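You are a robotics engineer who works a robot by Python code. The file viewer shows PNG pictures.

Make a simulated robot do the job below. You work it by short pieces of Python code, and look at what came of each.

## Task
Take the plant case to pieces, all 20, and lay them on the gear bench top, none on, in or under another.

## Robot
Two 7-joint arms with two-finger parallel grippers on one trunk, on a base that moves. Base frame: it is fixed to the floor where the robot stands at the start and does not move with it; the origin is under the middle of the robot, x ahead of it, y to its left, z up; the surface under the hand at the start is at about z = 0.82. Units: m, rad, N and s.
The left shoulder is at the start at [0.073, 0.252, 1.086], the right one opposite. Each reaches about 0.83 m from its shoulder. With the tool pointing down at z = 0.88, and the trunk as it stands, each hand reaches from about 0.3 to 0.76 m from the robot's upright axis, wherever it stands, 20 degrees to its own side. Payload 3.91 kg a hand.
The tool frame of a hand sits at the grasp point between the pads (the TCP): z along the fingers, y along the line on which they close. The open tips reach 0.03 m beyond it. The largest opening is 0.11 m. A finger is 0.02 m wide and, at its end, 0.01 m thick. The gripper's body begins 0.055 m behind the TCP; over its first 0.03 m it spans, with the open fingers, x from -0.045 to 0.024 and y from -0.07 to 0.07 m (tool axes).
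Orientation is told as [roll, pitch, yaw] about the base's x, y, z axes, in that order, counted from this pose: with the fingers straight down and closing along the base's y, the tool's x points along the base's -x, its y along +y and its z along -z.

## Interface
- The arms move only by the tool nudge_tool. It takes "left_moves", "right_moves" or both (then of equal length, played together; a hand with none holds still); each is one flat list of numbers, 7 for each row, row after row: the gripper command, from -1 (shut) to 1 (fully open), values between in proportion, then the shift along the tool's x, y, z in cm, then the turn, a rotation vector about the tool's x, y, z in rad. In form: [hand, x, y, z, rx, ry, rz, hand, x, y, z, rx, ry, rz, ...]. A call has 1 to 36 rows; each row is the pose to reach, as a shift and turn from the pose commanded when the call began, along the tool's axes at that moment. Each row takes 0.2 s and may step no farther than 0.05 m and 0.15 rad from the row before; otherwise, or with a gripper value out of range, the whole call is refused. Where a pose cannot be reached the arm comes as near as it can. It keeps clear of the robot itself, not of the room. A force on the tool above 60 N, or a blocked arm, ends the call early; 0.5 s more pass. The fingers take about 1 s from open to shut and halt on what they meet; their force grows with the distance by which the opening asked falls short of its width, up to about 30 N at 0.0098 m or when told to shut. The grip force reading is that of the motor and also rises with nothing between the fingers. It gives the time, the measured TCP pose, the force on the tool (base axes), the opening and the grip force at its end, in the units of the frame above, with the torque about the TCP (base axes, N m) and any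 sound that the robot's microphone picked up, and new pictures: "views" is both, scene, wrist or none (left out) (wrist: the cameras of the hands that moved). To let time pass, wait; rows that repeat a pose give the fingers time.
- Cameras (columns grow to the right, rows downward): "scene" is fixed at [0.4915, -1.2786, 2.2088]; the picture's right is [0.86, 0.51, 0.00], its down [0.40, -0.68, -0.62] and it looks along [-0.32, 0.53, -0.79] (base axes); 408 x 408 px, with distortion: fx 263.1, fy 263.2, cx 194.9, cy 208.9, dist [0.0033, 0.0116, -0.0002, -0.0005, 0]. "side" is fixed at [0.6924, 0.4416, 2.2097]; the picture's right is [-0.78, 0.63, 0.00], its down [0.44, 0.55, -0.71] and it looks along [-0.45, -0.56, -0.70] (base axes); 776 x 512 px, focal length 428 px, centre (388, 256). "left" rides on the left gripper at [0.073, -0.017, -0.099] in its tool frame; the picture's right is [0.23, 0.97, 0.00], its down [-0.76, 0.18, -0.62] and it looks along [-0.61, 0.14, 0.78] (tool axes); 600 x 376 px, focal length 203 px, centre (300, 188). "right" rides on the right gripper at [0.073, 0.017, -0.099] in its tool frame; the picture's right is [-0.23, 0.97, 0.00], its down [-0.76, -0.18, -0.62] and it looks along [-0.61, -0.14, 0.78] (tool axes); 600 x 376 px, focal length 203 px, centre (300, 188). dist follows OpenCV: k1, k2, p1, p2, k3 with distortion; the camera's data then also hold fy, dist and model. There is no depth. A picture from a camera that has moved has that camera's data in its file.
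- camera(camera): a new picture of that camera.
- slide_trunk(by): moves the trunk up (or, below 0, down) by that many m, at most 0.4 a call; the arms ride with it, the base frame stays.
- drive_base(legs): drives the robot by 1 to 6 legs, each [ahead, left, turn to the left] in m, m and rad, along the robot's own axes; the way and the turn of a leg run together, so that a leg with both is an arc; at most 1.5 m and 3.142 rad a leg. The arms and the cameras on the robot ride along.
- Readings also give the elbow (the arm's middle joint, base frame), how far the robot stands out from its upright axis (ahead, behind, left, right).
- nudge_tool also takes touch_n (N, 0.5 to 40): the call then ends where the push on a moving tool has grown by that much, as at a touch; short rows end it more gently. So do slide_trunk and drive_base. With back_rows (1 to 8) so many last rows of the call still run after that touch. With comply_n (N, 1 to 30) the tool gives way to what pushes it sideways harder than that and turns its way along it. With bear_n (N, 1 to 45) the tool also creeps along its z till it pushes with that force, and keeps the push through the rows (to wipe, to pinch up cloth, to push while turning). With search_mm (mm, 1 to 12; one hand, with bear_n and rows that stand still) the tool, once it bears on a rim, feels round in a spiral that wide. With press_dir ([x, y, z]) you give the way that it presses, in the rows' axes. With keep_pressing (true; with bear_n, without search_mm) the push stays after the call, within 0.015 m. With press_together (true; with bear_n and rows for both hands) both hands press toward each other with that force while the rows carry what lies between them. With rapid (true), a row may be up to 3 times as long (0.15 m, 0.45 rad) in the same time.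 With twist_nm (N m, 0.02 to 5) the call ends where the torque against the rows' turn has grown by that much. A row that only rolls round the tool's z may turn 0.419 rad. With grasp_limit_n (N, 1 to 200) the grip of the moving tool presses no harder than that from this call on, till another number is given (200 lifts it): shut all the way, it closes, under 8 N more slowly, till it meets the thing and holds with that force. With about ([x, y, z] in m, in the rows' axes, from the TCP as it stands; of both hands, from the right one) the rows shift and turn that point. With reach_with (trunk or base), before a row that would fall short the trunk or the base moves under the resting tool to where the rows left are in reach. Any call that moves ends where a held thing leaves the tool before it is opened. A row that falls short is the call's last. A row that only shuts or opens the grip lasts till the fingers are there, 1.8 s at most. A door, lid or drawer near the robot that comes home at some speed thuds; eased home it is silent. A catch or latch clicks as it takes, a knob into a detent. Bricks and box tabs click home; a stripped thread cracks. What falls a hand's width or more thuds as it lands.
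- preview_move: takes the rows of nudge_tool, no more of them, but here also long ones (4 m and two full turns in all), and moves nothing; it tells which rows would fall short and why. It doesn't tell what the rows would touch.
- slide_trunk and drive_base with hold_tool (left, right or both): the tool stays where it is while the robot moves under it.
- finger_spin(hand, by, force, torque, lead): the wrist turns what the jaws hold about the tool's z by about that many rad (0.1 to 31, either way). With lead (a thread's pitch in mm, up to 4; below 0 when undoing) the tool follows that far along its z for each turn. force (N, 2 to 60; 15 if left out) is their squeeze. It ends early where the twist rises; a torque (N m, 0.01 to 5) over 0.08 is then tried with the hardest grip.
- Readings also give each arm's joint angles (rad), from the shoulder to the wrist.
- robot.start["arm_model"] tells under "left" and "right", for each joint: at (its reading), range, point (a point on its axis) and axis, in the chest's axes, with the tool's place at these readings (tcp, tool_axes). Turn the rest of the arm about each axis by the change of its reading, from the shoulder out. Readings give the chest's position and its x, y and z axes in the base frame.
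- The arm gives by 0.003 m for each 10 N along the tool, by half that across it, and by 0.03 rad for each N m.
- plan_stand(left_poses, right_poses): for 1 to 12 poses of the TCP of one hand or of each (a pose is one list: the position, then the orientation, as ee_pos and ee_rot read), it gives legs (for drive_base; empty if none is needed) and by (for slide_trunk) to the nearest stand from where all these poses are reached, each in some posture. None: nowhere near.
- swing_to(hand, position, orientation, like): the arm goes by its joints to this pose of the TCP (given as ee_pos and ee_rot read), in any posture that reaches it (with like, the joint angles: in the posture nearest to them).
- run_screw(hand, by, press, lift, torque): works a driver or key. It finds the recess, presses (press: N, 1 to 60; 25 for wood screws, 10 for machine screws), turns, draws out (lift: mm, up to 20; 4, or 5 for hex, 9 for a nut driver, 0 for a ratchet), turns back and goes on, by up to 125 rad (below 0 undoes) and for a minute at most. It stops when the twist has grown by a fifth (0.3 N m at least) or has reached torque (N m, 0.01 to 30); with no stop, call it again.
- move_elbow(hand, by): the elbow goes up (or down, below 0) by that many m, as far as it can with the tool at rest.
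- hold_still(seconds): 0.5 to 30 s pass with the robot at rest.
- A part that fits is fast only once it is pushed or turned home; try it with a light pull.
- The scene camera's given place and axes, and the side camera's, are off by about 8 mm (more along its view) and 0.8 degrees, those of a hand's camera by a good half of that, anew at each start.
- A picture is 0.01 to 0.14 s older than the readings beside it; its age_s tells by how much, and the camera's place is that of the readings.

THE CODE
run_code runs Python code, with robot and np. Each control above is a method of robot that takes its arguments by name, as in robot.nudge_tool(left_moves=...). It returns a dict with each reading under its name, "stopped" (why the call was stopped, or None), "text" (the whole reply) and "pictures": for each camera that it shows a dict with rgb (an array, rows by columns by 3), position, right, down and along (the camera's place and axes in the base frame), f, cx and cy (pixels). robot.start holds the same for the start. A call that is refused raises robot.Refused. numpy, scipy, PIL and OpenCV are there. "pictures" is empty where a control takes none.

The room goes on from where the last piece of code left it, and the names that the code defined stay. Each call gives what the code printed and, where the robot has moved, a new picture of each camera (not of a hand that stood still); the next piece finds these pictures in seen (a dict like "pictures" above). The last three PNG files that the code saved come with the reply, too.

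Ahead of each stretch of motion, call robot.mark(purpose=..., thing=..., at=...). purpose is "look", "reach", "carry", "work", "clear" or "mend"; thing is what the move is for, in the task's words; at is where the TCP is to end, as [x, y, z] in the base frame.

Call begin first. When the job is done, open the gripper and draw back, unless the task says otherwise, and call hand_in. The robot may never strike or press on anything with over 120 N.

Request:
begin()

```text
The code runs in /workdir/runs/start0.
clock: 0.0
left_ee_pos: [0.4328, -0.0038, 1.226]
left_ee_rot: [0.0, -0.001, 0.001]
left_ft_force: [1.0, 0.3, -1.0]
left_ft_torque: [-0.02, -0.02, 0.01]
left_width: 0.11
left_grasp_force: 0.0
left_joint angles: [2.676, 0.101, -1.297, 1.272, 2.065, -2.011, 1.365]
left_elbow: [0.348, 0.2565, 1.2733]
right_ee_pos: [0.2822, -0.4398, 1.2445]
right_ee_rot: [0.0, -0.002, -0.001]
right_ft_force: [-0.2, -0.4, -0.1]
right_ft_torque: [-0.03, -0.01, -0.02]
right_width: 0.1102
right_grasp_force: 0.0
right_joint angles: [0.927, 2.204, 0.253, 1.792, 2.379, -2.005, 0.361]
right_elbow: [0.0235, -0.5149, 1.2834]
trunk travel left (down, up): [-0.35, 0.164]
robot x, y, heading: [-0.0005, -0.0002, 0.001]
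stands out: [0.477, 0.306, 0.33, 0.593]
chest position: [0.0567, 0.0009, 1.0954]
chest axes: [[0.8595, 0.0, -0.5112], [0.0, 1.0, 0.0], [0.5112, 0.0, 0.8595]]
at 0 s; pictures: scene, right, left, side
```

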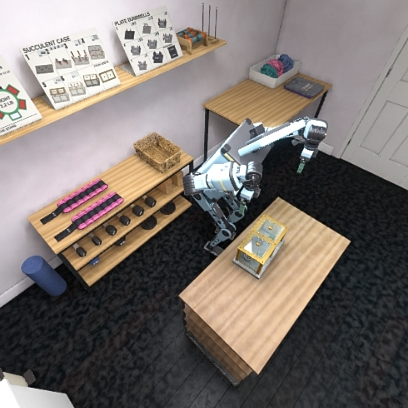

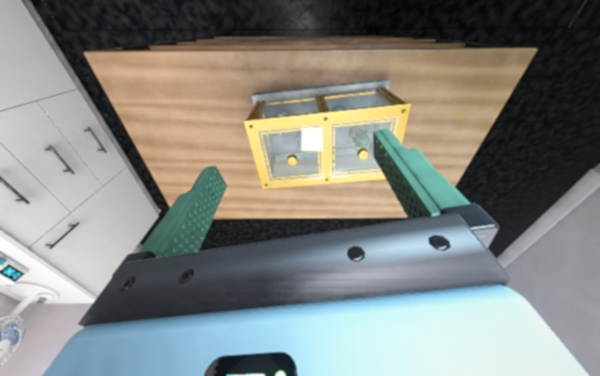

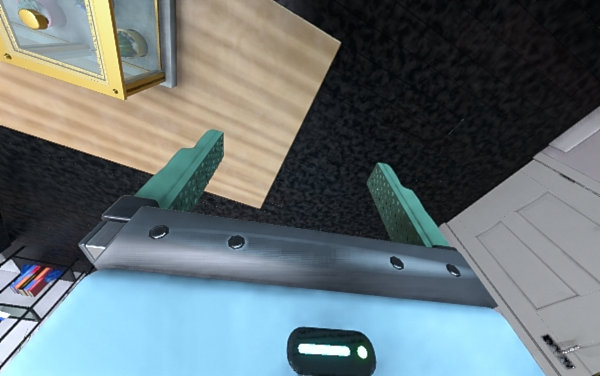

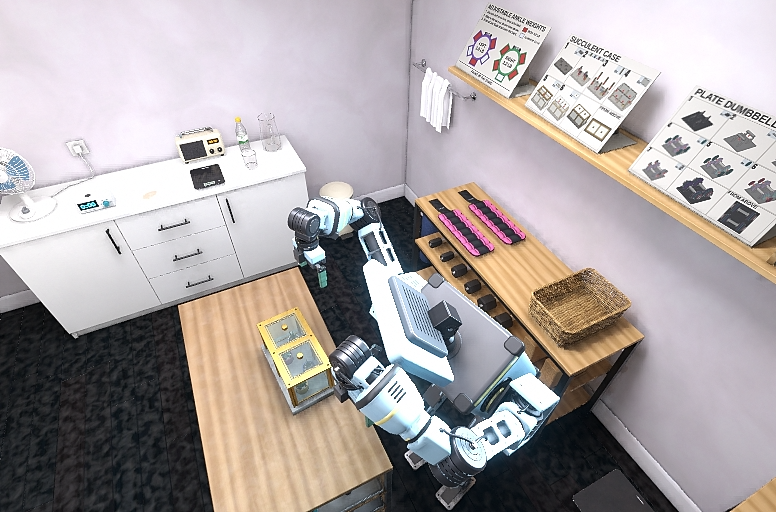

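```python
import cv2, json
from PIL import Image
st=robot.start
print([k for k in st.keys()])
P=st['pictures']
for k,v in P.items():
    print(k,{a:(b.shape if a=='rgb' else b) for a,b in v.items()})
def crop(img,box,s,name):
    x0,y0,x1,y1=box
    im=Image.fromarray(img[y0:y1,x0:x1]).resize((int((x1-x0)*s),int((y1-y0)*s)),Image.LANCZOS)
    im.save(name)
crop(P['side']['rgb'],(510,20,680,170),6,'a.png')
crop(P['side']['rgb'],(230,290,370,430),7,'b.png')
crop(P['right']['rgb'],(220,60,440,210),5,'c.png')
print(st['arm_model'])
```

```text
['stopped', 'text', 'clock', 'left_ee_pos', 'left_ee_rot', 'left_ft_force', 'left_ft_torque', 'left_width', 'left_grasp_force', 'left_joint angles', 'left_elbow', 'right_ee_pos', 'right_ee_rot', 'right_ft_force', 'right_ft_torque', 'right_width', 'right_grasp_force', 'right_joint angles', 'right_elbow', 'trunk travel left (down, up)', 'robot x, y, heading', 'stands out', 'chest position', 'chest axes', 'pictures', 'arm_model']
scene {'position': array([ 0.4915, -1.2786,  2.2088]), 'right': array([0.8585, 0.5129, 0.    ]), 'down': array([ 0.4036, -0.6755, -0.6171]), 'along': array([-0.3165,  0.5298, -0.7869]), 'f': 263.1, 'cx': 194.9, 'cy': 208.9, 'fy': 263.2, 'dist': array([ 0.0033,  0.0116, -0.0002, -0.0005,  0.    ]), 'model': 'radial', 'age_s': 0.044, 'rgb': (408, 408, 3)}
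right {'position': array([ 0.2096, -0.4226,  1.3424]), 'right': array([0.2265, 0.974 , 0.0014]), 'down': array([ 0.7606, -0.1777,  0.6245]), 'along': array([ 0.6084, -0.1404, -0.7811]), 'f': 202.9, 'cx': 300.0, 'cy': 188.0, 'age_s': 0.047, 'rgb': (376, 600, 3)}
left {'position': array([ 0.3587, -0.0189,  1.3244]), 'right': array([-2.291e-01,  9.734e-01,  2.000e-04]), 'down': array([0.7612, 0.1791, 0.6234]), 'along': array([ 0.6067,  0.1429, -0.782 ]), 'f': 202.9, 'cx': 300.0, 'cy': 188.0, 'age_s': 0.045, 'rgb': (376, 600, 3)}
side {'position': array([0.6924, 0.4416, 2.2097]), 'right': array([-0.7788,  0.6273,  0.    ]), 'down': array([ 0.4392,  0.5452, -0.714 ]), 'along': array([-0.4479, -0.5561, -0.7001]), 'f': 427.5, 'cx': 388.0, 'cy': 256.0, 'age_s': 0.024, 'rgb': (512, 776, 3)}
{'left': {'at': [2.67542, 0.10175, -1.29661, 1.27235, 2.06472, -2.01027, 1.3645], 'range': [[-1.15192, 2.96706], [-0.40143, 2.56563], [-2.56563, 2.56563], [0.03491, 2.51327], [-2.86234, 2.86234], [-2.00713, 2.00713], [-3.00197, 3.00197]], 'point': [[0.02, 0.182, 0.0], [0.02, 0.252, 0.0], [0.0646, 0.2621, 0.0887], [0.1629, 0.2571, 0.302], [0.1718, 0.1814, 0.371], [0.1597, -0.0036, 0.4673], [0.1878, -0.0036, 0.42]], 'axis': [[0.0, -1.0, 0.0], [-0.8933, 0.0, 0.4495], [-0.4472, -0.1015, -0.8887], [0.8723, -0.2694, -0.4081], [0.0577, 0.8855, -0.4611], [-0.8411, -0.2057, -0.5002], [-0.5112, 0.0004, 0.8595]], 'slides': [False, False, False, False, False, False, False], 'tcp': [0.2569, -0.0037, 0.304], 'tool_axes': [[-0.8595, -0.0009, -0.5112], [-0.0006, 1.0, -0.0008], [0.5112, -0.0004, -0.8595]]}, 'right': {'at': [0.92712, 2.20365, 0.25237, 1.7921, 2.37819, -2.00469, 0.36198], 'range': [[-1.15192, 2.96706], [-0.40143, 2.56563], [-2.56563, 2.56563], [0.03491, 2.51327], [-2.86234, 2.86234], [-2.00713,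 2.00713], [-3.00197, 3.00197]], 'point': [[0.02, -0.182, 0.0], [0.02, -0.252, 0.0], [-0.0272, -0.3325, 0.0354], [-0.1248, -0.5159, 0.145], [-0.0854, -0.507, 0.2395], [0.0219, -0.4399, 0.4057], [0.0501, -0.4399, 0.3585]], 'axis': [[0.0, -1.0, 0.0], [-0.6002, 0.0, -0.7998], [-0.4731, -0.8063, 0.355], [-0.7744, 0.5727, 0.2689], [0.5138, 0.3211, 0.7956], [0.3042, -0.9353, 0.181], [0.5119, 0.0003, -0.859]], 'slides': [False, False, False, False, False, False, False], 'tcp': [0.1192, -0.4399, 0.2425], 'tool_axes': [[-0.859, 0.0002, -0.5119], [0.0001, 1.0, 0.0004], [0.5119, 0.0003, -0.859]]}}
at 0 s; pictures: a.png, b.png, c.png
```

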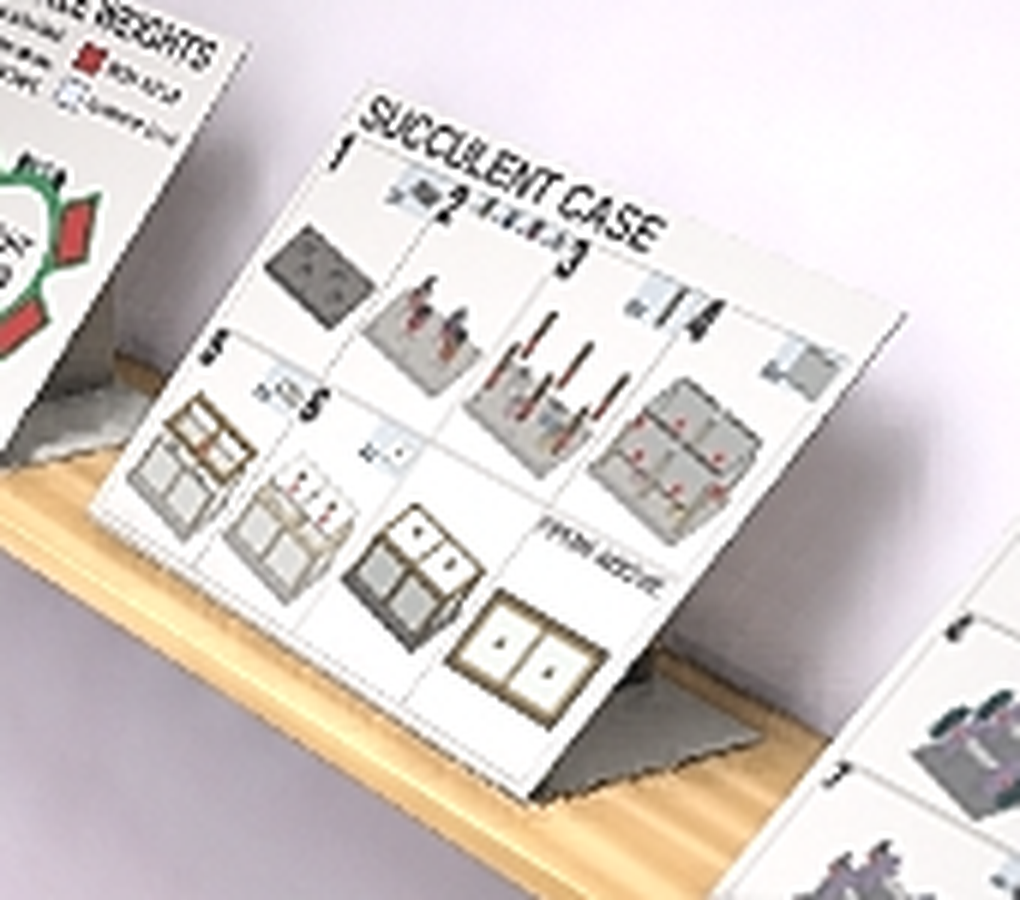

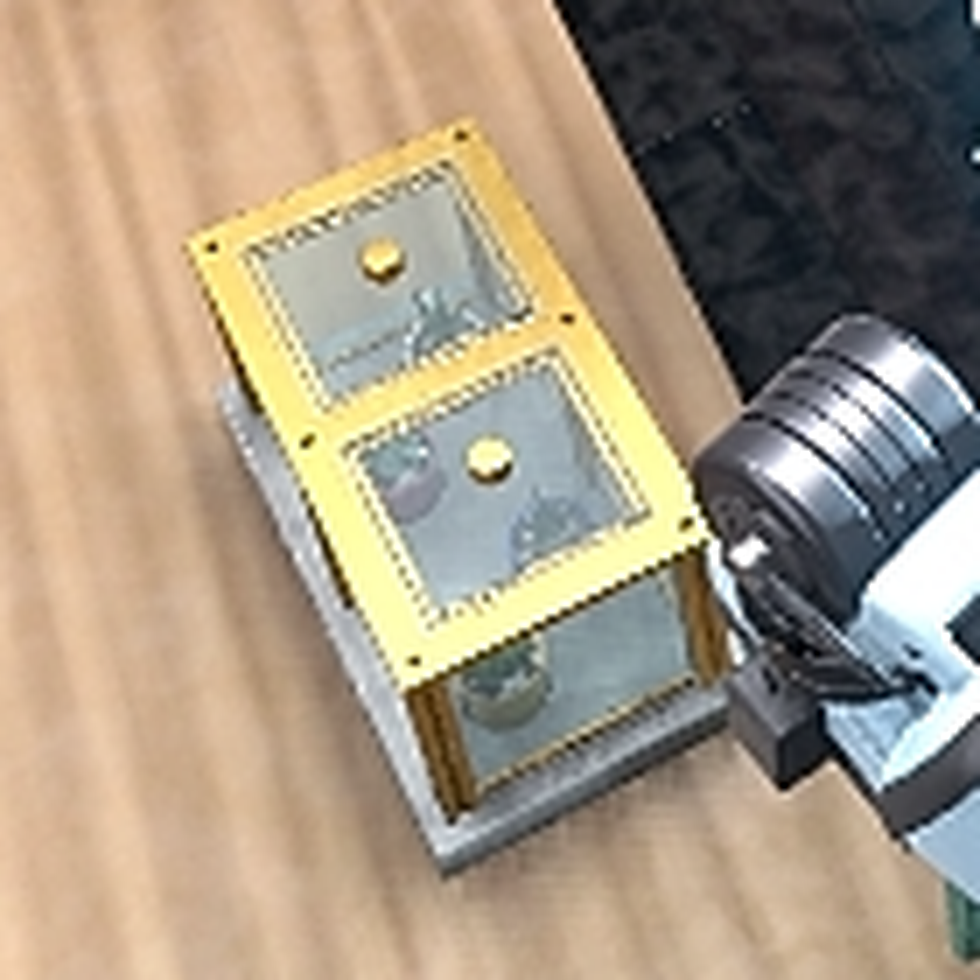

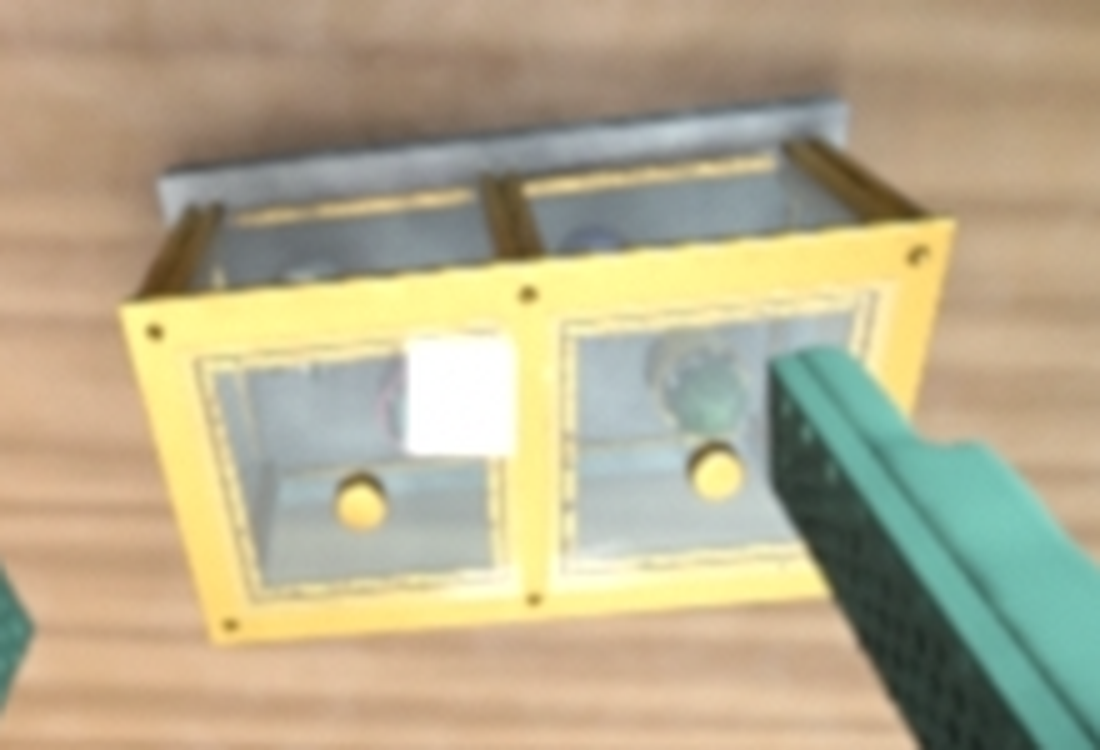

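```python
crop(P['scene']['rgb'],(15,20,130,115),9,'a.png')
crop(P['scene']['rgb'],(220,205,300,290),12,'b.png')
crop(P['left']['rgb'],(0,0,200,120),5,'c.png')
```

```text
at 0 s; pictures: a.png, b.png, c.png
```

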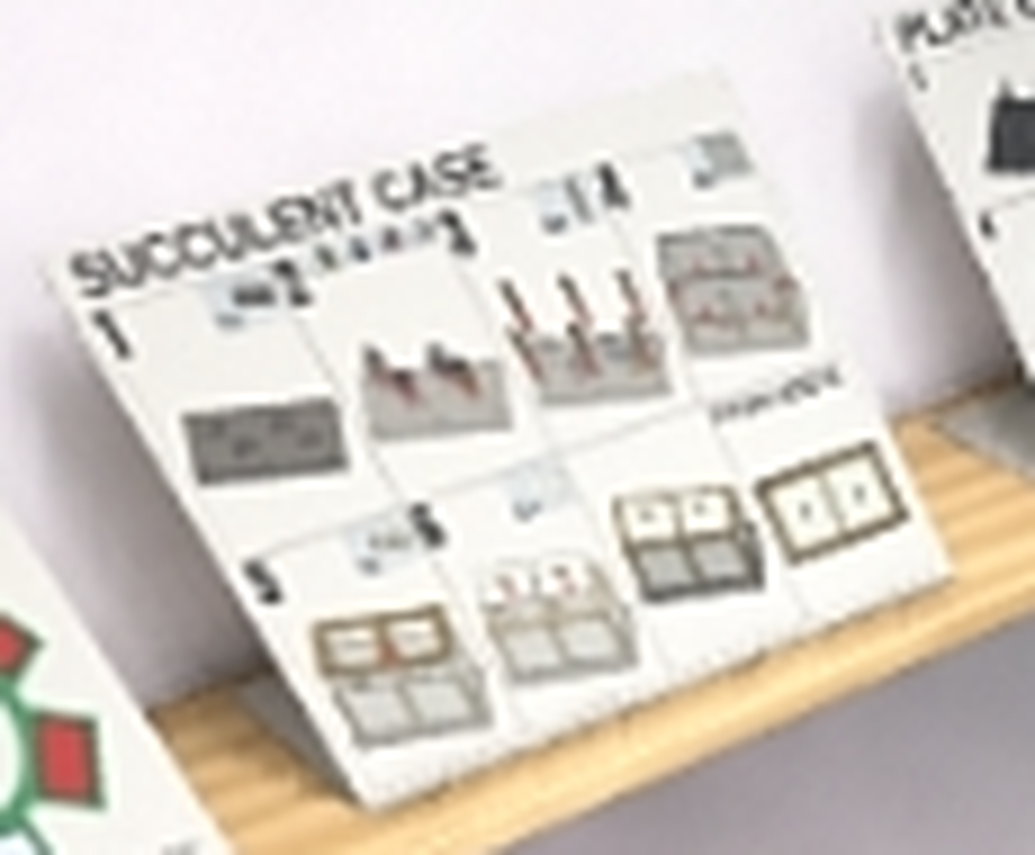

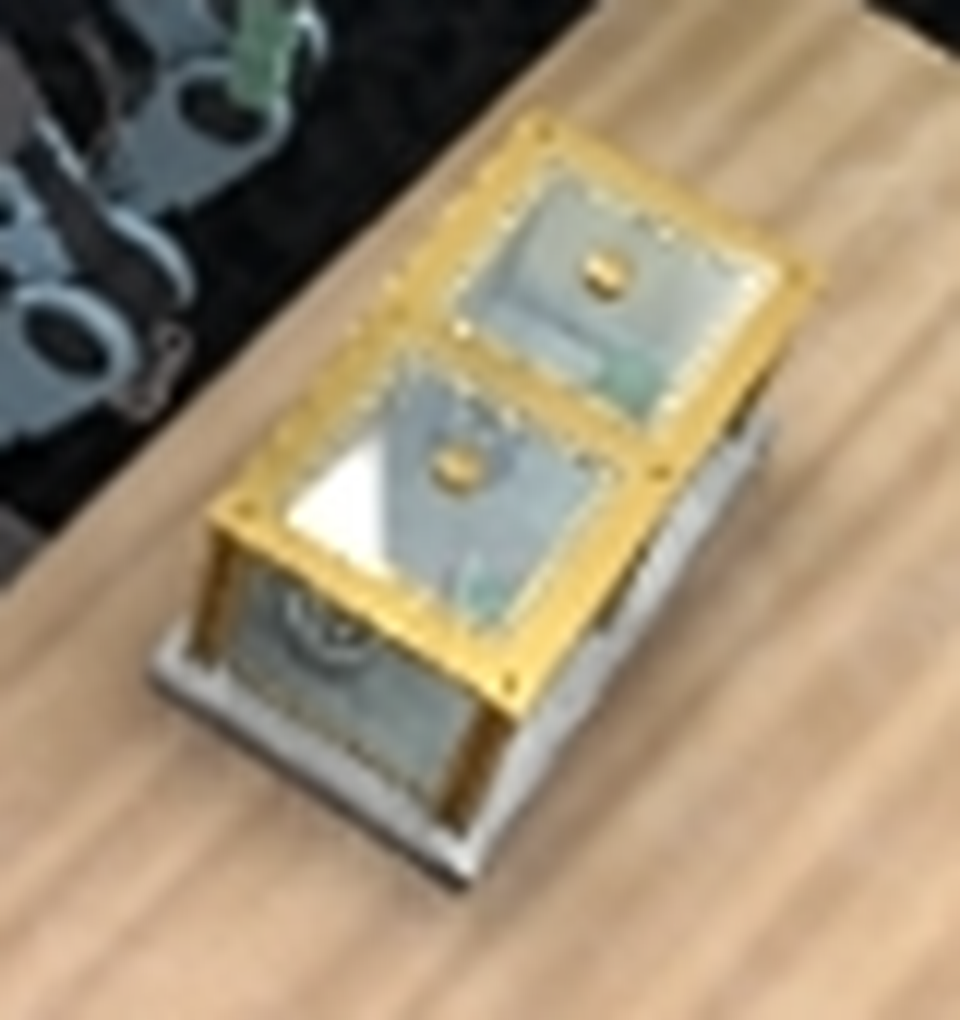

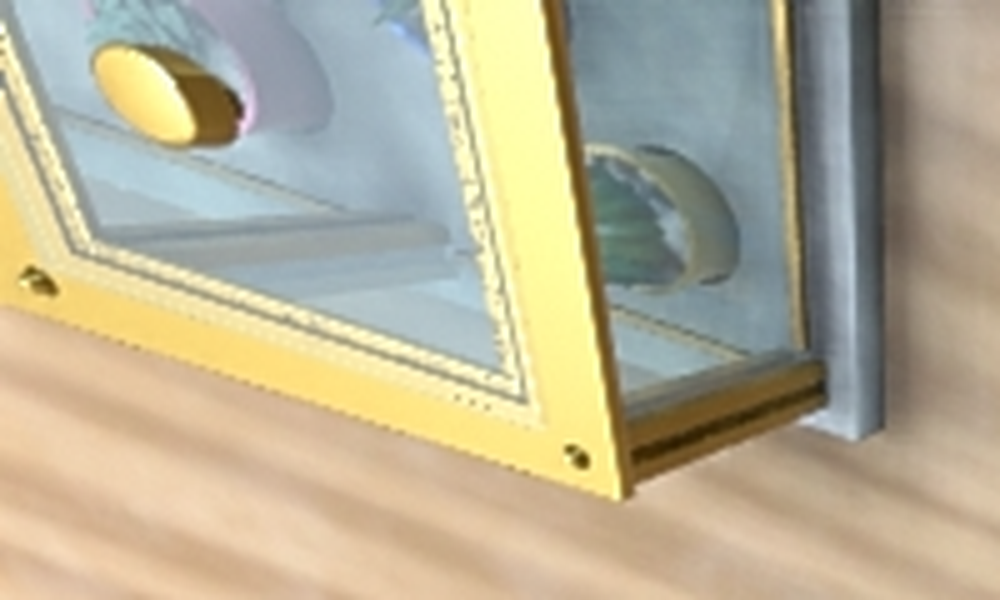

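```python
from scipy.spatial.transform import Rotation as Rot
from scipy.optimize import least_squares
np.set_printoptions(precision=4,suppress=True,linewidth=160)
def ray(c,u,v):
    x=(u-c['cx'])/c['f']; y=(v-c['cy'])/c.get('fy',c['f'])
    if 'dist' in c and c['dist'] is not None:
        p=cv2.undistortPoints(np.array([[[x,y]]],float),np.eye(3),np.array(c['dist'],float))[0,0]; x,y=p
    d=np.array(c['along'])+x*np.array(c['right'])+y*np.array(c['down'])
    return np.array(c['position'],float),d/np.linalg.norm(d)
def proj(c,p):
    q=np.atleast_2d(p)-np.array(c['position'])
    z=q@np.array(c['along']); x=q@np.array(c['right'])/z; y=q@np.array(c['down'])/z
    if 'dist' in c and c['dist'] is not None:
        k1,k2,p1,p2,k3=c['dist']; r2=x*x+y*y; s=1+k1*r2+k2*r2*r2+k3*r2**3
        x,y=x*s+2*p1*x*y+p2*(r2+2*x*x), y*s+p1*(r2+2*y*y)+2*p2*x*y
    o=np.stack([c['cx']+c['f']*x,c['cy']+c.get('fy',c['f'])*y],1)
    return o[0] if np.ndim(p)==1 else o
def onz(c,u,v,z):
    o,d=ray(c,u,v); return o+d*(z-o[2])/d[2]
def tri(obs):
    A=np.zeros((3,3));b=np.zeros(3)
    for c,u,v in obs:
        o,d=ray(c,u,v); M=np.eye(3)-np.outer(d,d); A+=M;b+=M@o
    p=np.linalg.solve(A,b)
    return p,[np.round(proj(c,p)-[u,v],1) for c,u,v in obs]
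S=lambda X,Y:(P['side'],230+X/7,290+Y/7)
R_=lambda X,Y:(P['right'],220+X/5,60+Y/5)
C_=lambda X,Y:(P['scene'],220+X/12,205+Y/12)
L_=lambda X,Y:(P['left'],X/5,Y/5)
obs={'n-':[S(461,135),R_(154,331),C_(243,509)],'n0':[S(567,319),R_(528,293),C_(397,315)],'n+':[S(686,524),R_(917,256),C_(543,132)],
'f-':[S(212,247),R_(231,625),C_(511,684)],'f0':[S(307,441),R_(533,599),C_(660,472),L_(38,283)],'f+':[S(414,661),C_(797,272),L_(577,457)],
'k-':[S(382,255),R_(361,505),C_(457,466)],'k+':[S(490,458),R_(716,473),C_(604,270),L_(142,95)]}
for k,o in obs.items(): print(k,*tri(o))
print('table')
for nm,c,pts in [('side',P['side'],[(178,306),(298,266),(392,467)]),('scene',P['scene'],[(179,295),(278,197),(350,240),(258,373)]),('right',P['right'],[(83,51),(538,47)]),('left',P['left'],[(341,42),(261,208)])]:
    print(nm,[onz(c,u,v,0.82) for u,v in pts])
crop(P['side']['rgb'],(150,230,430,512),4,'a.png')
crop(P['scene']['rgb'],(160,180,370,400),5,'b.png')
crop(P['right']['rgb'],(0,0,600,376),2,'c.png')
```

```text
n- [ 0.3358 -0.5444  0.965 ] [array([-0.1, -0.6]), array([1.9, 0.2]), array([-0.3,  0.3])]
n0 [ 0.3541 -0.4074  0.962 ] [array([0.2, 0.2]), array([-0.7,  0.3]), array([ 0. , -0.1])]
n+ [ 0.3724 -0.2698  0.9644] [array([0.3, 0.5]), array([-2.6,  0.9]), array([ 0. , -0.6])]
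f- [ 0.473  -0.5619  0.9658] [array([-0.7, -0.8]), array([ 1. , -1.3]), array([0.2, 0.1])]
f0 [ 0.4907 -0.4268  0.9679] [array([-0.7, -0.8]), array([-0.8, -0.3]), array([ 0.3, -0.4]), array([ 4. , -0.1])]
f+ [ 0.5079 -0.2912  0.9665] [array([-0.4, -0.5]), array([ 0.1, -0.1]), array([ 1.4, -0.3])]
k- [ 0.4128 -0.4852  0.9861] [array([-0.4, -0.3]), array([ 0.2, -1.1]), array([ 0.2, -0. ])]
k+ [ 0.4303 -0.3496  0.9889] [array([-0.5, -1. ]), array([-2., -0.]), array([ 0.4, -0.6]), array([6. , 1.1])]
table
side [array([ 0.6676, -0.978 ,  0.82  ]), array([ 0.1618, -0.8679,  0.82  ]), array([0.3776, 0.0704, 0.82  ])]
scene [array([ 0.1595, -0.8882,  0.82  ]), array([0.3752, 0.0431, 0.82  ]), array([ 0.8733, -0.0639,  0.82  ]), array([ 0.6573, -1.0025,  0.82  ])]
right [array([ 0.1457, -0.8833,  0.82  ]), array([0.3584, 0.062 , 0.82  ])]
left [array([0.3639, 0.0675, 0.82  ]), array([ 0.8667, -0.0375,  0.82  ])]
at 0 s; pictures: a.png, b.png, c.png
```

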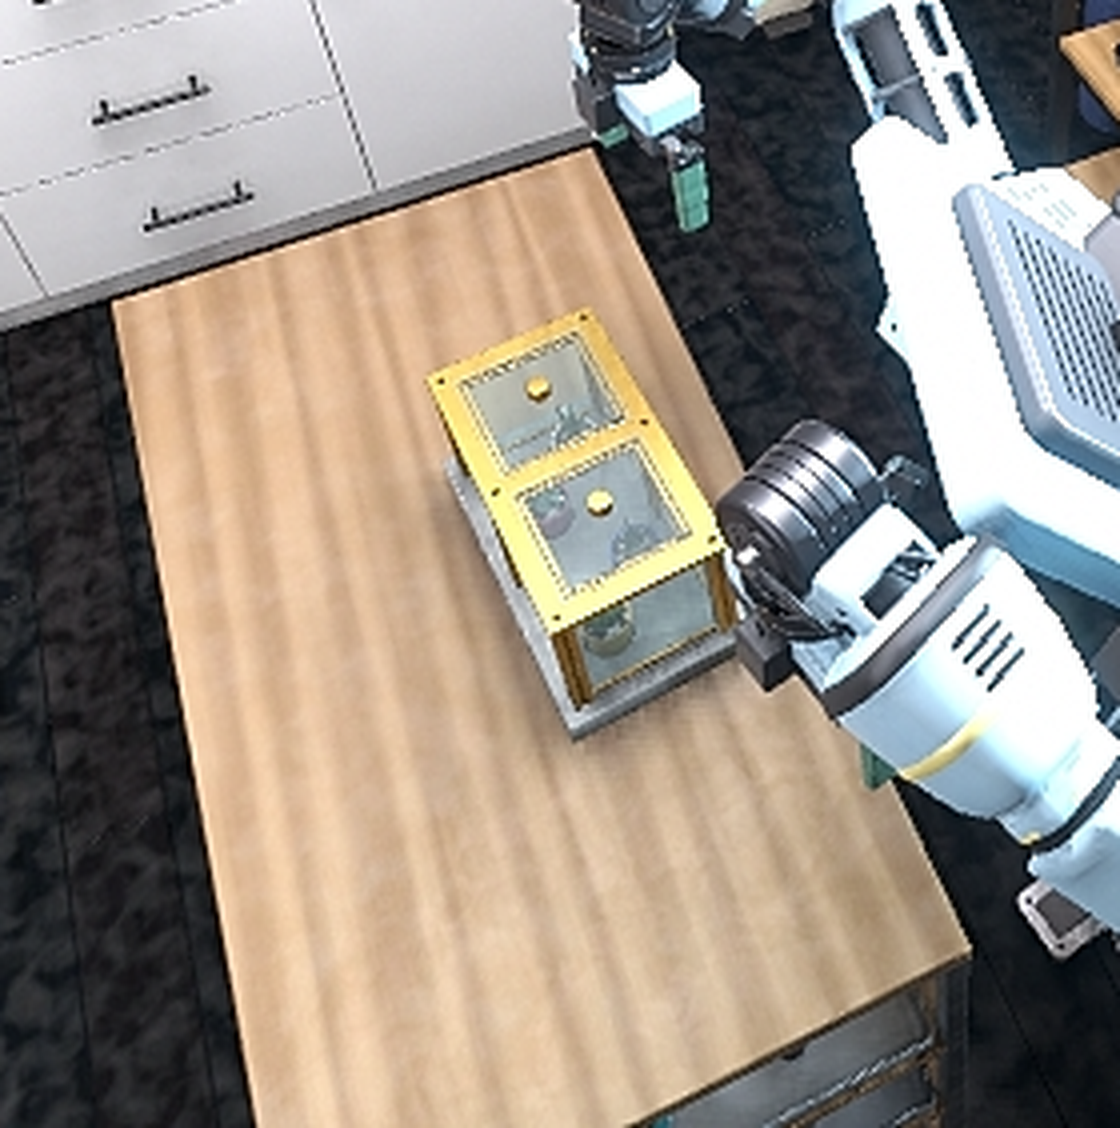

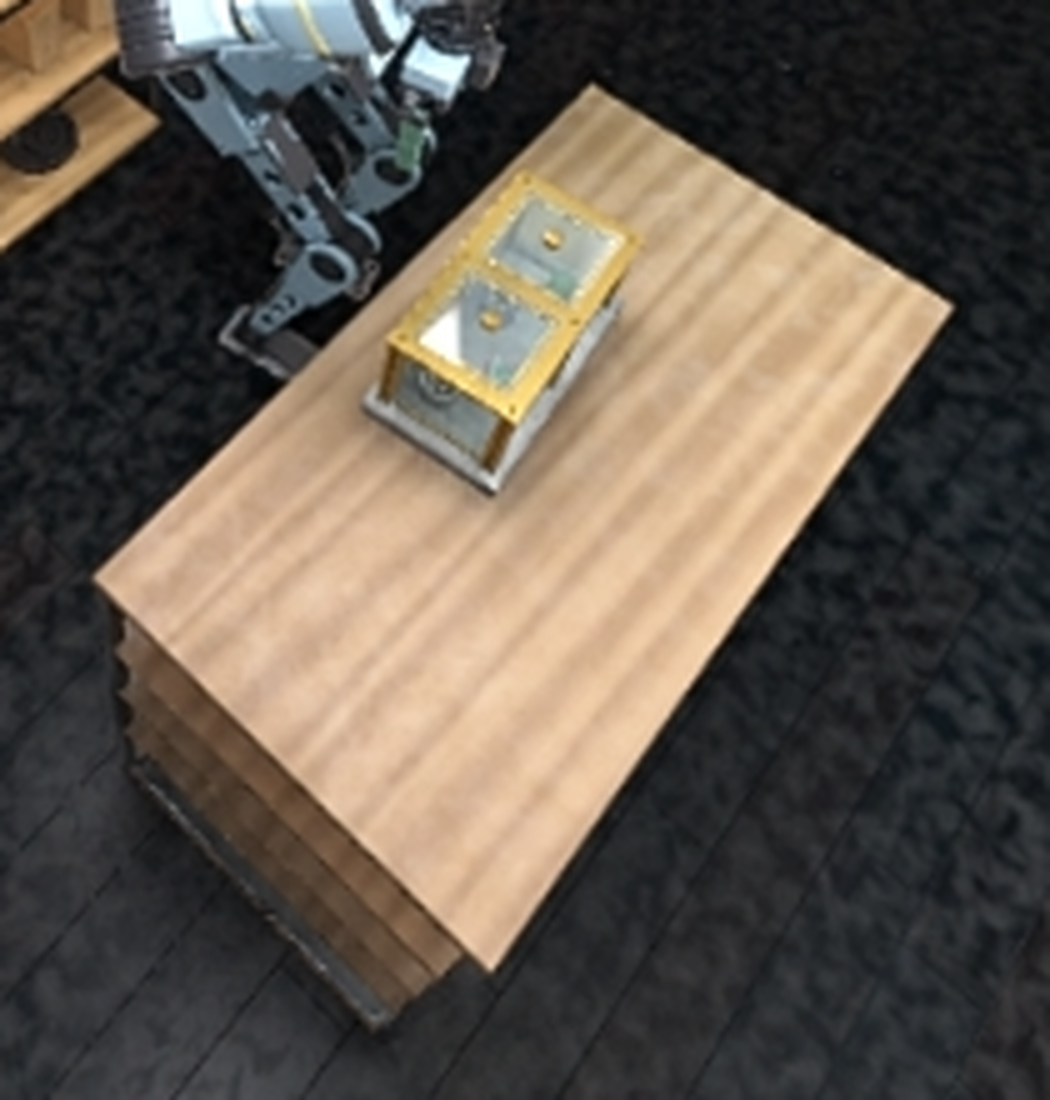

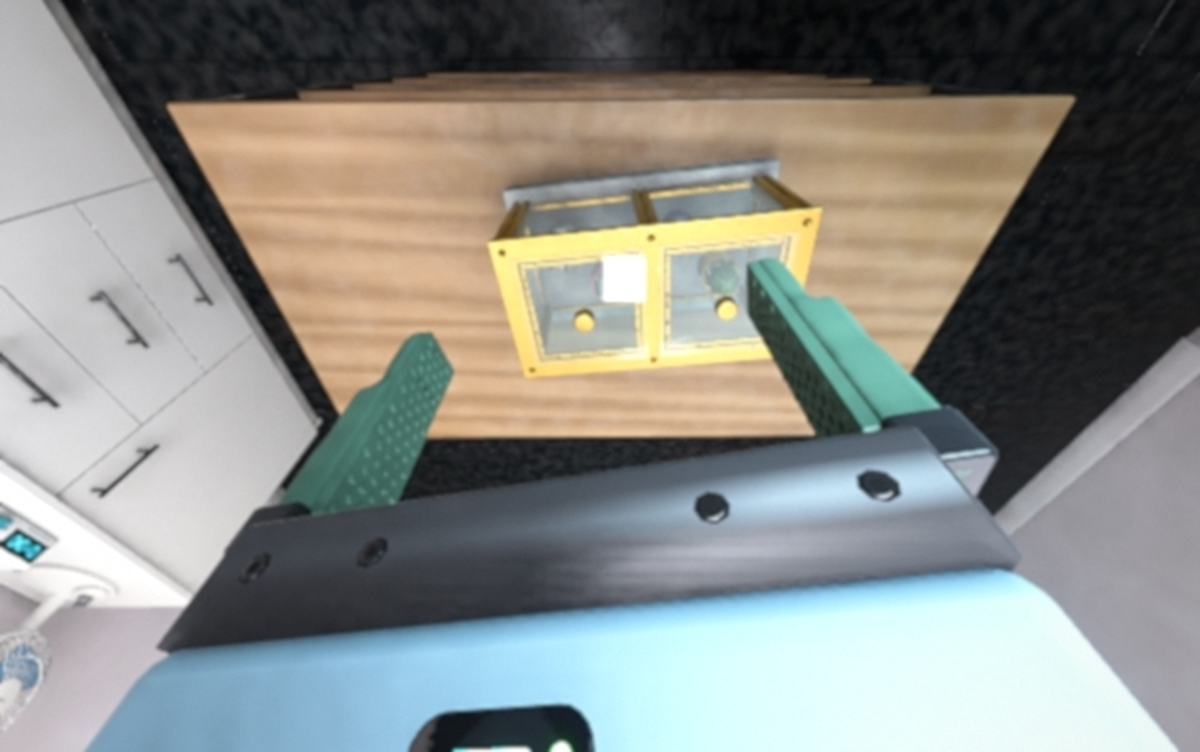

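```python
crop(P['side']['rgb'],(340,170,660,512),3.4,'a.png')
crop(P['scene']['rgb'],(10,100,300,330),4,'b.png')
print(robot.start['text'])
import inspect
print([a for a in dir(robot) if not a.startswith('_')])
```

```text
clock: 0.0
left_ee_pos: [0.4328, -0.0038, 1.226]
left_ee_rot: [0.0, -0.001, 0.001]
left_ft_force: [1.0, 0.3, -1.0]
left_ft_torque: [-0.02, -0.02, 0.01]
left_width: 0.11
left_grasp_force: 0.0
left_joint angles: [2.676, 0.101, -1.297, 1.272, 2.065, -2.011, 1.365]
left_elbow: [0.348, 0.2565, 1.2733]
right_ee_pos: [0.2822, -0.4398, 1.2445]
right_ee_rot: [0.0, -0.002, -0.001]
right_ft_force: [-0.2, -0.4, -0.1]
right_ft_torque: [-0.03, -0.01, -0.02]
right_width: 0.1102
right_grasp_force: 0.0
right_joint angles: [0.927, 2.204, 0.253, 1.792, 2.379, -2.005, 0.361]
right_elbow: [0.0235, -0.5149, 1.2834]
trunk travel left (down, up): [-0.35, 0.164]
robot x, y, heading: [-0.0005, -0.0002, 0.001]
stands out: [0.477, 0.306, 0.33, 0.593]
chest position: [0.0567, 0.0009, 1.0954]
chest axes: [[0.8595, 0.0, -0.5112], [0.0, 1.0, 0.0], [0.5112, 0.0, 0.8595]]
['Refused', 'start']
at 0 s; pictures: a.png, b.png
```

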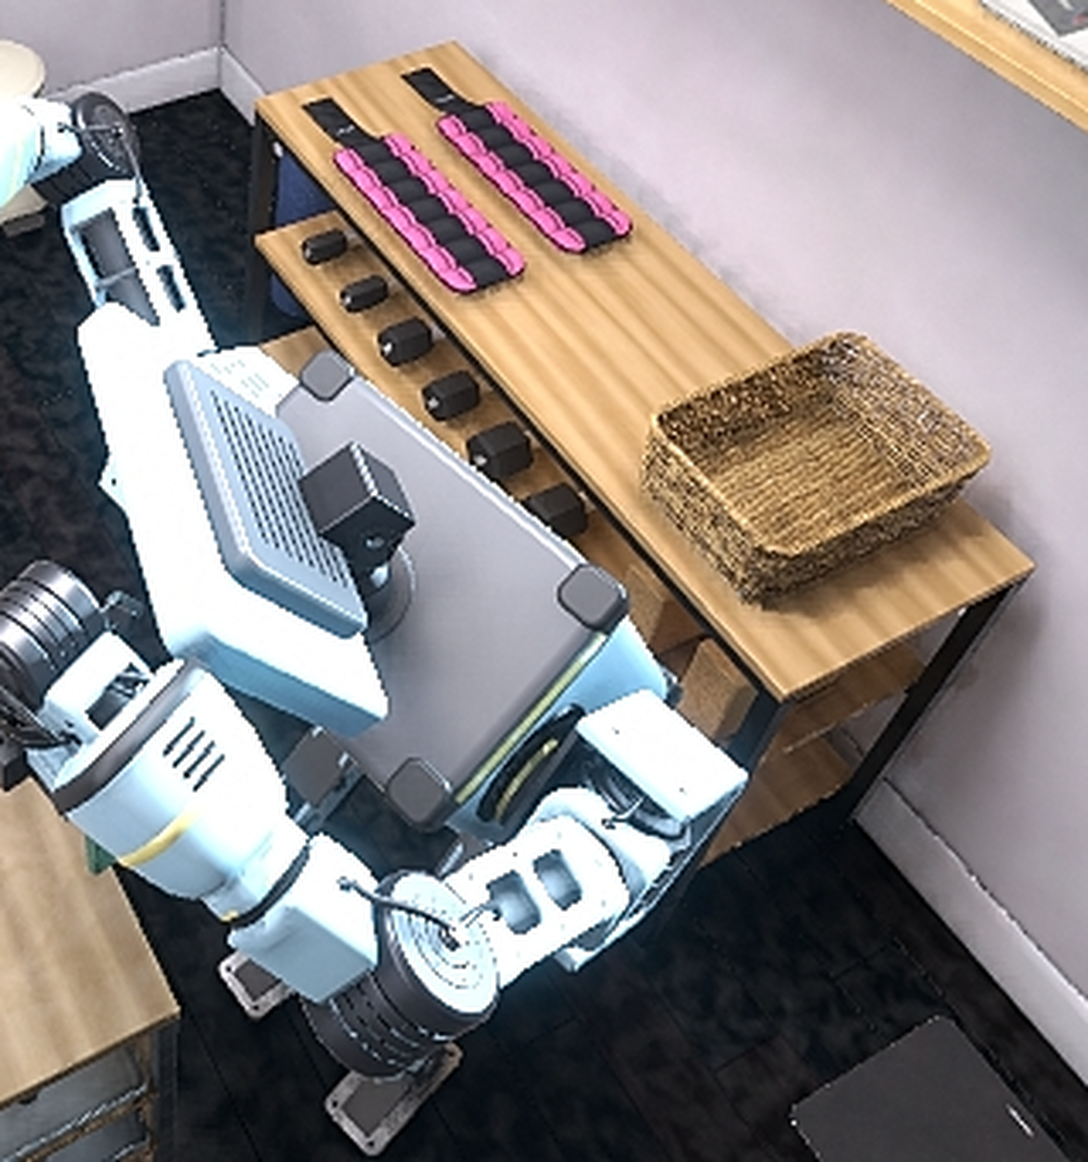

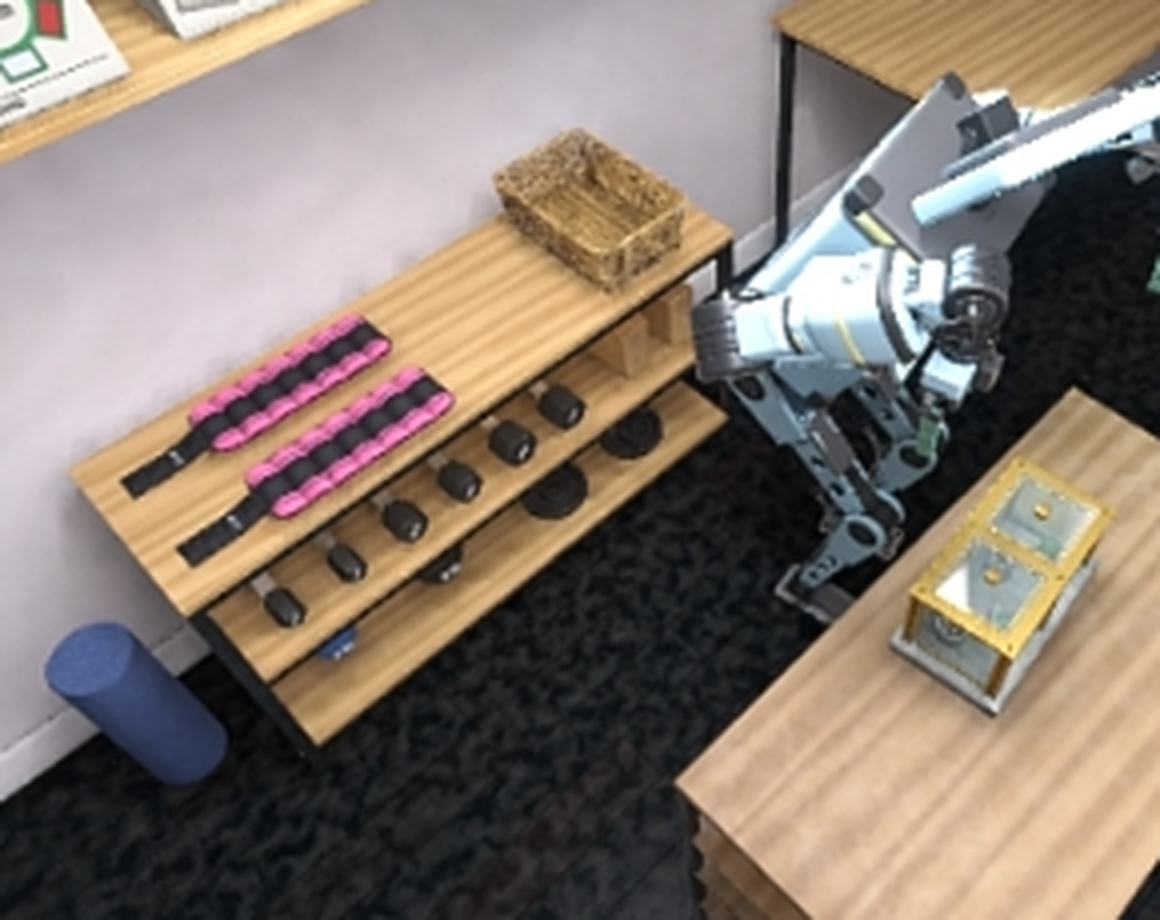

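```python
print(tri([(P['side'],340+781/3.4,170+699/3.4),(P['scene'],10+733/4,100+236/4)]))
print(tri([(P['side'],340+257/3.4,170+102/3.4),(P['scene'],10+187/4,100+617/4)]))
# knee, toe
for y in (-0.1,-0.15):
    o,d=ray(P['scene'],10+865/4,100+535/4); print('knee',o+d*(y-o[1])/d[1])
print('toeL',onz(P['side'],340+345/3.4,170+1130/3.4,0.02),'heel',onz(P['side'],340+445/3.4,170+1050/3.4,0.02),'toeR',onz(P['side'],340+235/3.4,170+990/3.4,0.02))
# table corners triangulated
print(tri([(P['side'],150+112/4,230+301/4),(P['scene'],160+491/5,180+972/5)]))
print(tri([(P['side'],150+594/4,230+148/4),(P['scene'],160+95/5,180+577/5),(P['right'],167/2,103/2)]))
print(tri([(P['side'],150+970/4,230+950/4),(P['scene'],160+592/5,180+84/5),(P['right'],1075/2,96/2),(P['left'],341,42)]))
print(tri([(P['scene'],160+953/5,180+303/5),(P['left'],261,208)]))
AM=st['arm_model']
def fk_chest(hand,q,full=False):
    m=AM[hand]; R=np.eye(3); t=np.zeros(3); pts=[];axs=[]
    for i in range(7):
        a=np.array(m['axis'][i]);a=a/np.linalg.norm(a); p=np.array(m['point'][i])
        pts.append(R@p+t); axs.append(R@a)
        Ri=Rot.from_rotvec(a*(q[i]-m['at'][i])).as_matrix()
        t=R@(p-Ri@p)+t; R=R@Ri
    pos=R@np.array(m['tcp'])+t; Rt=R@np.array(m['tool_axes']).T
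    return (pos,Rt,np.array(pts),np.array(axs)) if full else (pos,Rt)
R0=np.diag([-1.,1,-1])
def rpy2R(r): return Rot.from_euler('xyz',r).as_matrix()@R0
def R2rpy(R): return Rot.from_matrix(R@R0.T).as_euler('xyz')
for h in ('left','right'):
    p,Rt=fk_chest(h,st[h+'_joint angles']); C=np.array(st['chest axes']).T
    print(h,C@p+st['chest position'],R2rpy(C@Rt))
    p,Rt,pts,axs=fk_chest(h,np.zeros(7),True); print(p,Rt,pts,axs,sep='\n')
```

```text
(array([-0.4156,  0.2098,  0.6868]), [array([-0.3,  0.3]), array([-0.1, -0.2])])
(array([-0.6991, -1.0308,  0.6869]), [array([-0.3,  0.3]), array([-0.3, -0.3])])
knee [ 0.0978 -0.1     0.3191]
knee [ 0.1145 -0.15    0.3993]
toeL [0.1168 0.1196 0.02  ] heel [-0.0631  0.1346  0.02  ] toeR [ 0.1137 -0.1116  0.02  ]
(array([ 0.6643, -1.0031,  0.7991]), [array([ 0.4, -0.1]), array([0.3, 0.2])])
(array([ 0.1523, -0.8864,  0.8033]), [array([-0.2, -1.7]), array([-0.8, -0.3]), array([7.2, 2.6])])
(array([0.3692, 0.0702, 0.8015]), [array([ 1.5, -0.2]), array([-0.5, -0.9]), array([-5.3,  3.1]), array([-1.1,  2.8])])
(array([ 0.8874, -0.0403,  0.7946]), [array([ 0.7, -0.3]), array([-0.4, -1. ])])
left [ 0.4327 -0.0029  1.2254] [ 0.0008 -0.      0.0011]
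[ 0.0199  0.2518 -0.8301]
[[-1.     -0.0001 -0.    ]
 [-0.0001  1.     -0.0001]
 [ 0.     -0.     -1.    ]]
[[ 0.02    0.182   0.    ]
 [ 0.02    0.252   0.    ]
 [ 0.02    0.252  -0.0998]
 [ 0.0499  0.2519 -0.3328]
 [ 0.0199  0.2519 -0.4311]
 [ 0.0199  0.2518 -0.64  ]
 [ 0.0198  0.2518 -0.6951]]
[[ 0.     -1.      0.    ]
 [ 1.      0.     -0.    ]
 [ 0.      0.0001  1.    ]
 [ 0.     -1.      0.    ]
 [ 0.0001  0.0001  1.    ]
 [ 0.0001 -1.      0.    ]
 [ 0.      0.0001  1.    ]]
right [ 0.283  -0.4388  1.2431] [ 0.0005 -0.0008  0.0012]
[ 0.02  -0.252 -0.83 ]
[[-1.      0.0002  0.    ]
 [ 0.0001  1.      0.0001]
 [-0.      0.0001 -1.    ]]
[[ 0.02   -0.182   0.    ]
 [ 0.02   -0.252   0.    ]
 [ 0.02   -0.252  -0.0998]
 [ 0.05   -0.252  -0.3328]
 [ 0.0199 -0.252  -0.4311]
 [ 0.0199 -0.2519 -0.6399]
 [ 0.02   -0.252  -0.6949]]
[[ 0.     -1.      0.    ]
 [-1.      0.      0.0001]
 [-0.0001 -0.0001 -1.    ]
 [-0.     -1.     -0.    ]
 [-0.0001  0.0001 -1.    ]
 [-0.0001 -1.     -0.    ]
 [ 0.      0.0001 -1.    ]]
at 0 s; pictures: none, as the robot has not moved
```

```python
TH=-0.2245; O=np.array([0.150,-0.889,0]); U=np.array([np.cos(TH),np.sin(TH),0]); V=np.array([-np.sin(TH),np.cos(TH),0]); Z=np.array([0,0,1.])
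def T(u,v,z): return O+u*U+v*V+z*Z
def toT(p): d=np.asarray(p)-O; return np.array([d@U,d@V,p[2]])
def Rz(a): return Rot.from_rotvec([0,0,a]).as_matrix()
def Rax(ax,a): return Rot.from_rotvec(np.asarray(ax,float)/np.linalg.norm(ax)*a).as_matrix()
def ik(hand,pos,R,chest,q0,iters=60):
    cp,C=chest; pt=C.T@(pos-cp); Rt=C.T@R
    lo,hi=np.array(AM[hand]['range']).T; q=np.clip(np.array(q0,float),lo,hi)
    for it in range(iters):
        p,Rr,pts,axs=fk_chest(hand,q,True)
        e=np.r_[pt-p,0.3*Rot.from_matrix(Rt@Rr.T).as_rotvec()]
        if np.linalg.norm(e)<2e-4: break
        J=np.vstack([np.cross(axs,p-pts).T,0.3*axs.T])
        w=np.ones(7)
        for k in range(2):
            Jw=J*w; dq=w*(Jw.T@np.linalg.solve(Jw@Jw.T+1e-4*np.eye(6),e))
            w=np.where(((q<=lo+1e-6)&(dq<0))|((q>=hi-1e-6)&(dq>0)),0,w)
        n=np.abs(dq).max()
        if n>0.4:dq*=0.4/n
        q=np.clip(q+dq,lo,hi)
    return q,np.linalg.norm(e),C@pts[3]+cp
def best_ik(hand,pos,R,chest,n=12,seed=0):
    rg=np.random.default_rng(seed); lo,hi=np.array(AM[hand]['range']).T; out=[]
    for i in range(n):
        q0=np.array(st[hand+'_joint angles'])+(rg.normal(0,0.7,7) if i else 0)
        q,e,el=ik(hand,pos,R,chest,q0,40)
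        if e<1e-3: out.append((np.minimum(q-lo,hi-q).min(),q,el))
    out.sort(key=lambda a:-a[0]); return out[0] if out else None
def chest_at(u,v):
    return (T(u,v,0)+Rz(TH)@np.array([0.0572,0.001,1.0954]),Rz(TH)@np.array(st['chest axes']).T)
cc=np.array([0.422,-0.417,0.96]); print('case',toT(cc))
ch=chest_at(-0.25,0.50)
def down(yaw): return Rz(yaw)@R0
tests=[('right','lid',T(.15,.445,.99),down(TH)),('right','nearpane hi',T(.085,.45,1.12),down(TH+1.57)),('right','nearpane hi',T(.085,.45,1.12),down(TH-1.57)),
('right','near post',T(.09,.38,.93),down(TH)),('right','far lid',T(.38,.42,.85),down(TH)),('left','frame',T(.40,.52,.84),down(TH)),
('right','lay far',T(.38,.095,.88),Rax(V,-1.1)@down(TH+1.57)),('right','lay far',T(.38,.095,.88),Rax(V,-1.1)@down(TH-1.57)),
('right','lay mid',T(.22,.25,.88),Rax(V,-1.1)@down(TH+1.57)),('right','lay mid',T(.22,.095,.88),Rax(V,-1.1)@down(TH-1.57)),
('right','post lay',T(.10,.2,.83),Rax(V,-.78)@down(TH)),('right','post lay',T(.10,.2,.83),Rax(V,.78)@down(TH)),('right','post get',T(.09,.38,.95),Rax(V,-.78)@down(TH)),('right','post get hi',T(.09,.38,1.0),Rax(V,.78)@down(TH))]
for h,n,p,R in tests:
    print(h,n,best_ik(h,p,R,ch))
```

```text
case [0.1601 0.5207 0.96  ]
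right lid (np.float64(0.0), array([ 1.9534,  0.333 , -1.1048,  2.0205,  1.618 , -2.0071,  1.6635]), array([ 0.3291, -0.76  ,  1.0489]))
right nearpane hi (np.float64(0.0), array([ 2.3157,  0.2802, -1.0297,  1.9938,  2.0377, -2.0071,  0.3049]), array([ 0.328 , -0.7432,  1.1679]))
right nearpane hi None
right near post (np.float64(0.020446443632044398), array([ 1.757 ,  0.5494, -1.0869,  2.3672,  1.5643, -1.9867,  1.7435]), array([ 0.2779, -0.8177,  0.9961]))
right far lid (np.float64(0.2896098073438642), array([ 1.8357,  0.1724, -1.1881,  1.057 ,  1.1697, -1.7175,  0.8027]), array([ 0.343 , -0.708 ,  1.0067]))
left frame (np.float64(0.34507685882251804), array([ 2.0299, -0.0564, -1.6229,  0.6816,  1.5589, -1.4807,  0.7405]), array([ 0.4568, -0.2365,  1.058 ]))
right lay far (np.float64(0.6588944573565163), array([ 0.8674,  0.3379,  0.2004,  1.8544,  0.4219, -1.1382, -1.6666]), array([ 0.1343, -0.7489,  0.7997]))
right lay far (np.float64(0.6589651141834008), array([ 0.8802,  0.2845,  0.2419,  1.8543,  0.4062, -1.1621,  1.4143]), array([ 0.1429, -0.7348,  0.7962]))
right lay mid (np.float64(0.0), array([-0.5624,  2.3389,  0.4726,  2.5133, -0.0083, -1.3633,  0.6695]), array([ 0.2042, -0.8817,  1.1709]))
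right lay mid (np.float64(0.14716577490729144), array([ 0.48  ,  0.1995,  0.5093,  2.3661,  0.5621, -1.3175,  1.3692]), array([ 0.024 , -0.6872,  0.7609]))
right post lay None
right post lay (np.float64(0.1221907580812247), array([-0.5738,  2.4434,  0.5152,  1.8682,  2.3626, -1.3737,  0.5944]), array([ 0.2314, -0.86  ,  1.1793]))
right post get None
right post get hi (np.float64(0.005748115120674857), array([-0.9598,  2.5599,  1.6314,  1.8936,  2.4368, -1.803 ,  1.4428]), array([ 0.2853, -0.8264,  1.1089]))
at 0 s; pictures: none, as the robot has not moved
```

```python
def leg_to(cur,tgt):
    x,y,h=cur; D=Rz(-h)[:2,:2]@(np.array(tgt[:2])-[x,y]); th=tgt[2]-h
    Vm=np.eye(2) if abs(th)<1e-6 else np.array([[np.sin(th),-(1-np.cos(th))],[1-np.cos(th),np.sin(th)]])/th
    a=np.linalg.solve(Vm,D); return [float(a[0]),float(a[1]),float(th)]
tg=T(-0.245,0.505,0)
leg=leg_to(st['robot x, y, heading'],[tg[0],tg[1],TH]); print(tg,leg)
robot.mark(purpose='reach',thing='plant case',at=[0.43,-0.45,1.226])
r=robot.drive_base(legs=[leg]); print(r['text'])
```

```text
[ 0.0236 -0.3421  0.    ] [0.06218354899666135, -0.33782927432546594, -0.2255]
clock: 9.1
left_ee_pos: [0.4503, -0.3436, 1.2255]
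left_ee_rot: [0.0, 0.0, -0.175]
left_ft_force: [-0.7, -0.4, -0.7]
left_ft_torque: [0.01, 0.0, 0.0]
left_width: 0.11
left_grasp_force: 0.0
left_joint angles: [2.676, 0.101, -1.297, 1.272, 2.065, -2.011, 1.365]
left_elbow: [0.4147, -0.0735, 1.2732]
right_ee_pos: [0.2255, -0.7469, 1.2434]
right_ee_rot: [0.003, 0.0, -0.177]
right_ft_force: [0.7, -0.4, 1.1]
right_ft_torque: [-0.02, 0.02, -0.02]
right_width: 0.1102
right_grasp_force: 0.1
right_joint angles: [0.927, 2.204, 0.253, 1.792, 2.379, -2.005, 0.361]
right_elbow: [-0.043, -0.7769, 1.2819]
trunk travel left (down, up): [-0.35, 0.164]
robot x, y, heading: [0.0244, -0.2653, -0.176]
stands out: [0.478, 0.306, 0.329, 0.594]
chest position: [0.0806, -0.2745, 1.0957]
chest axes: [[0.8461, -0.1496, -0.5115], [0.1743, 0.9847, 0.0005], [0.5036, -0.0896, 0.8593]]
stops so far: 1
stopped in leg 1: the robot was blocked (base on something outside, ahead, 0.04 m up); the commanded pose is now the measured one
at 9 s; pictures: scene, right, left, side
```

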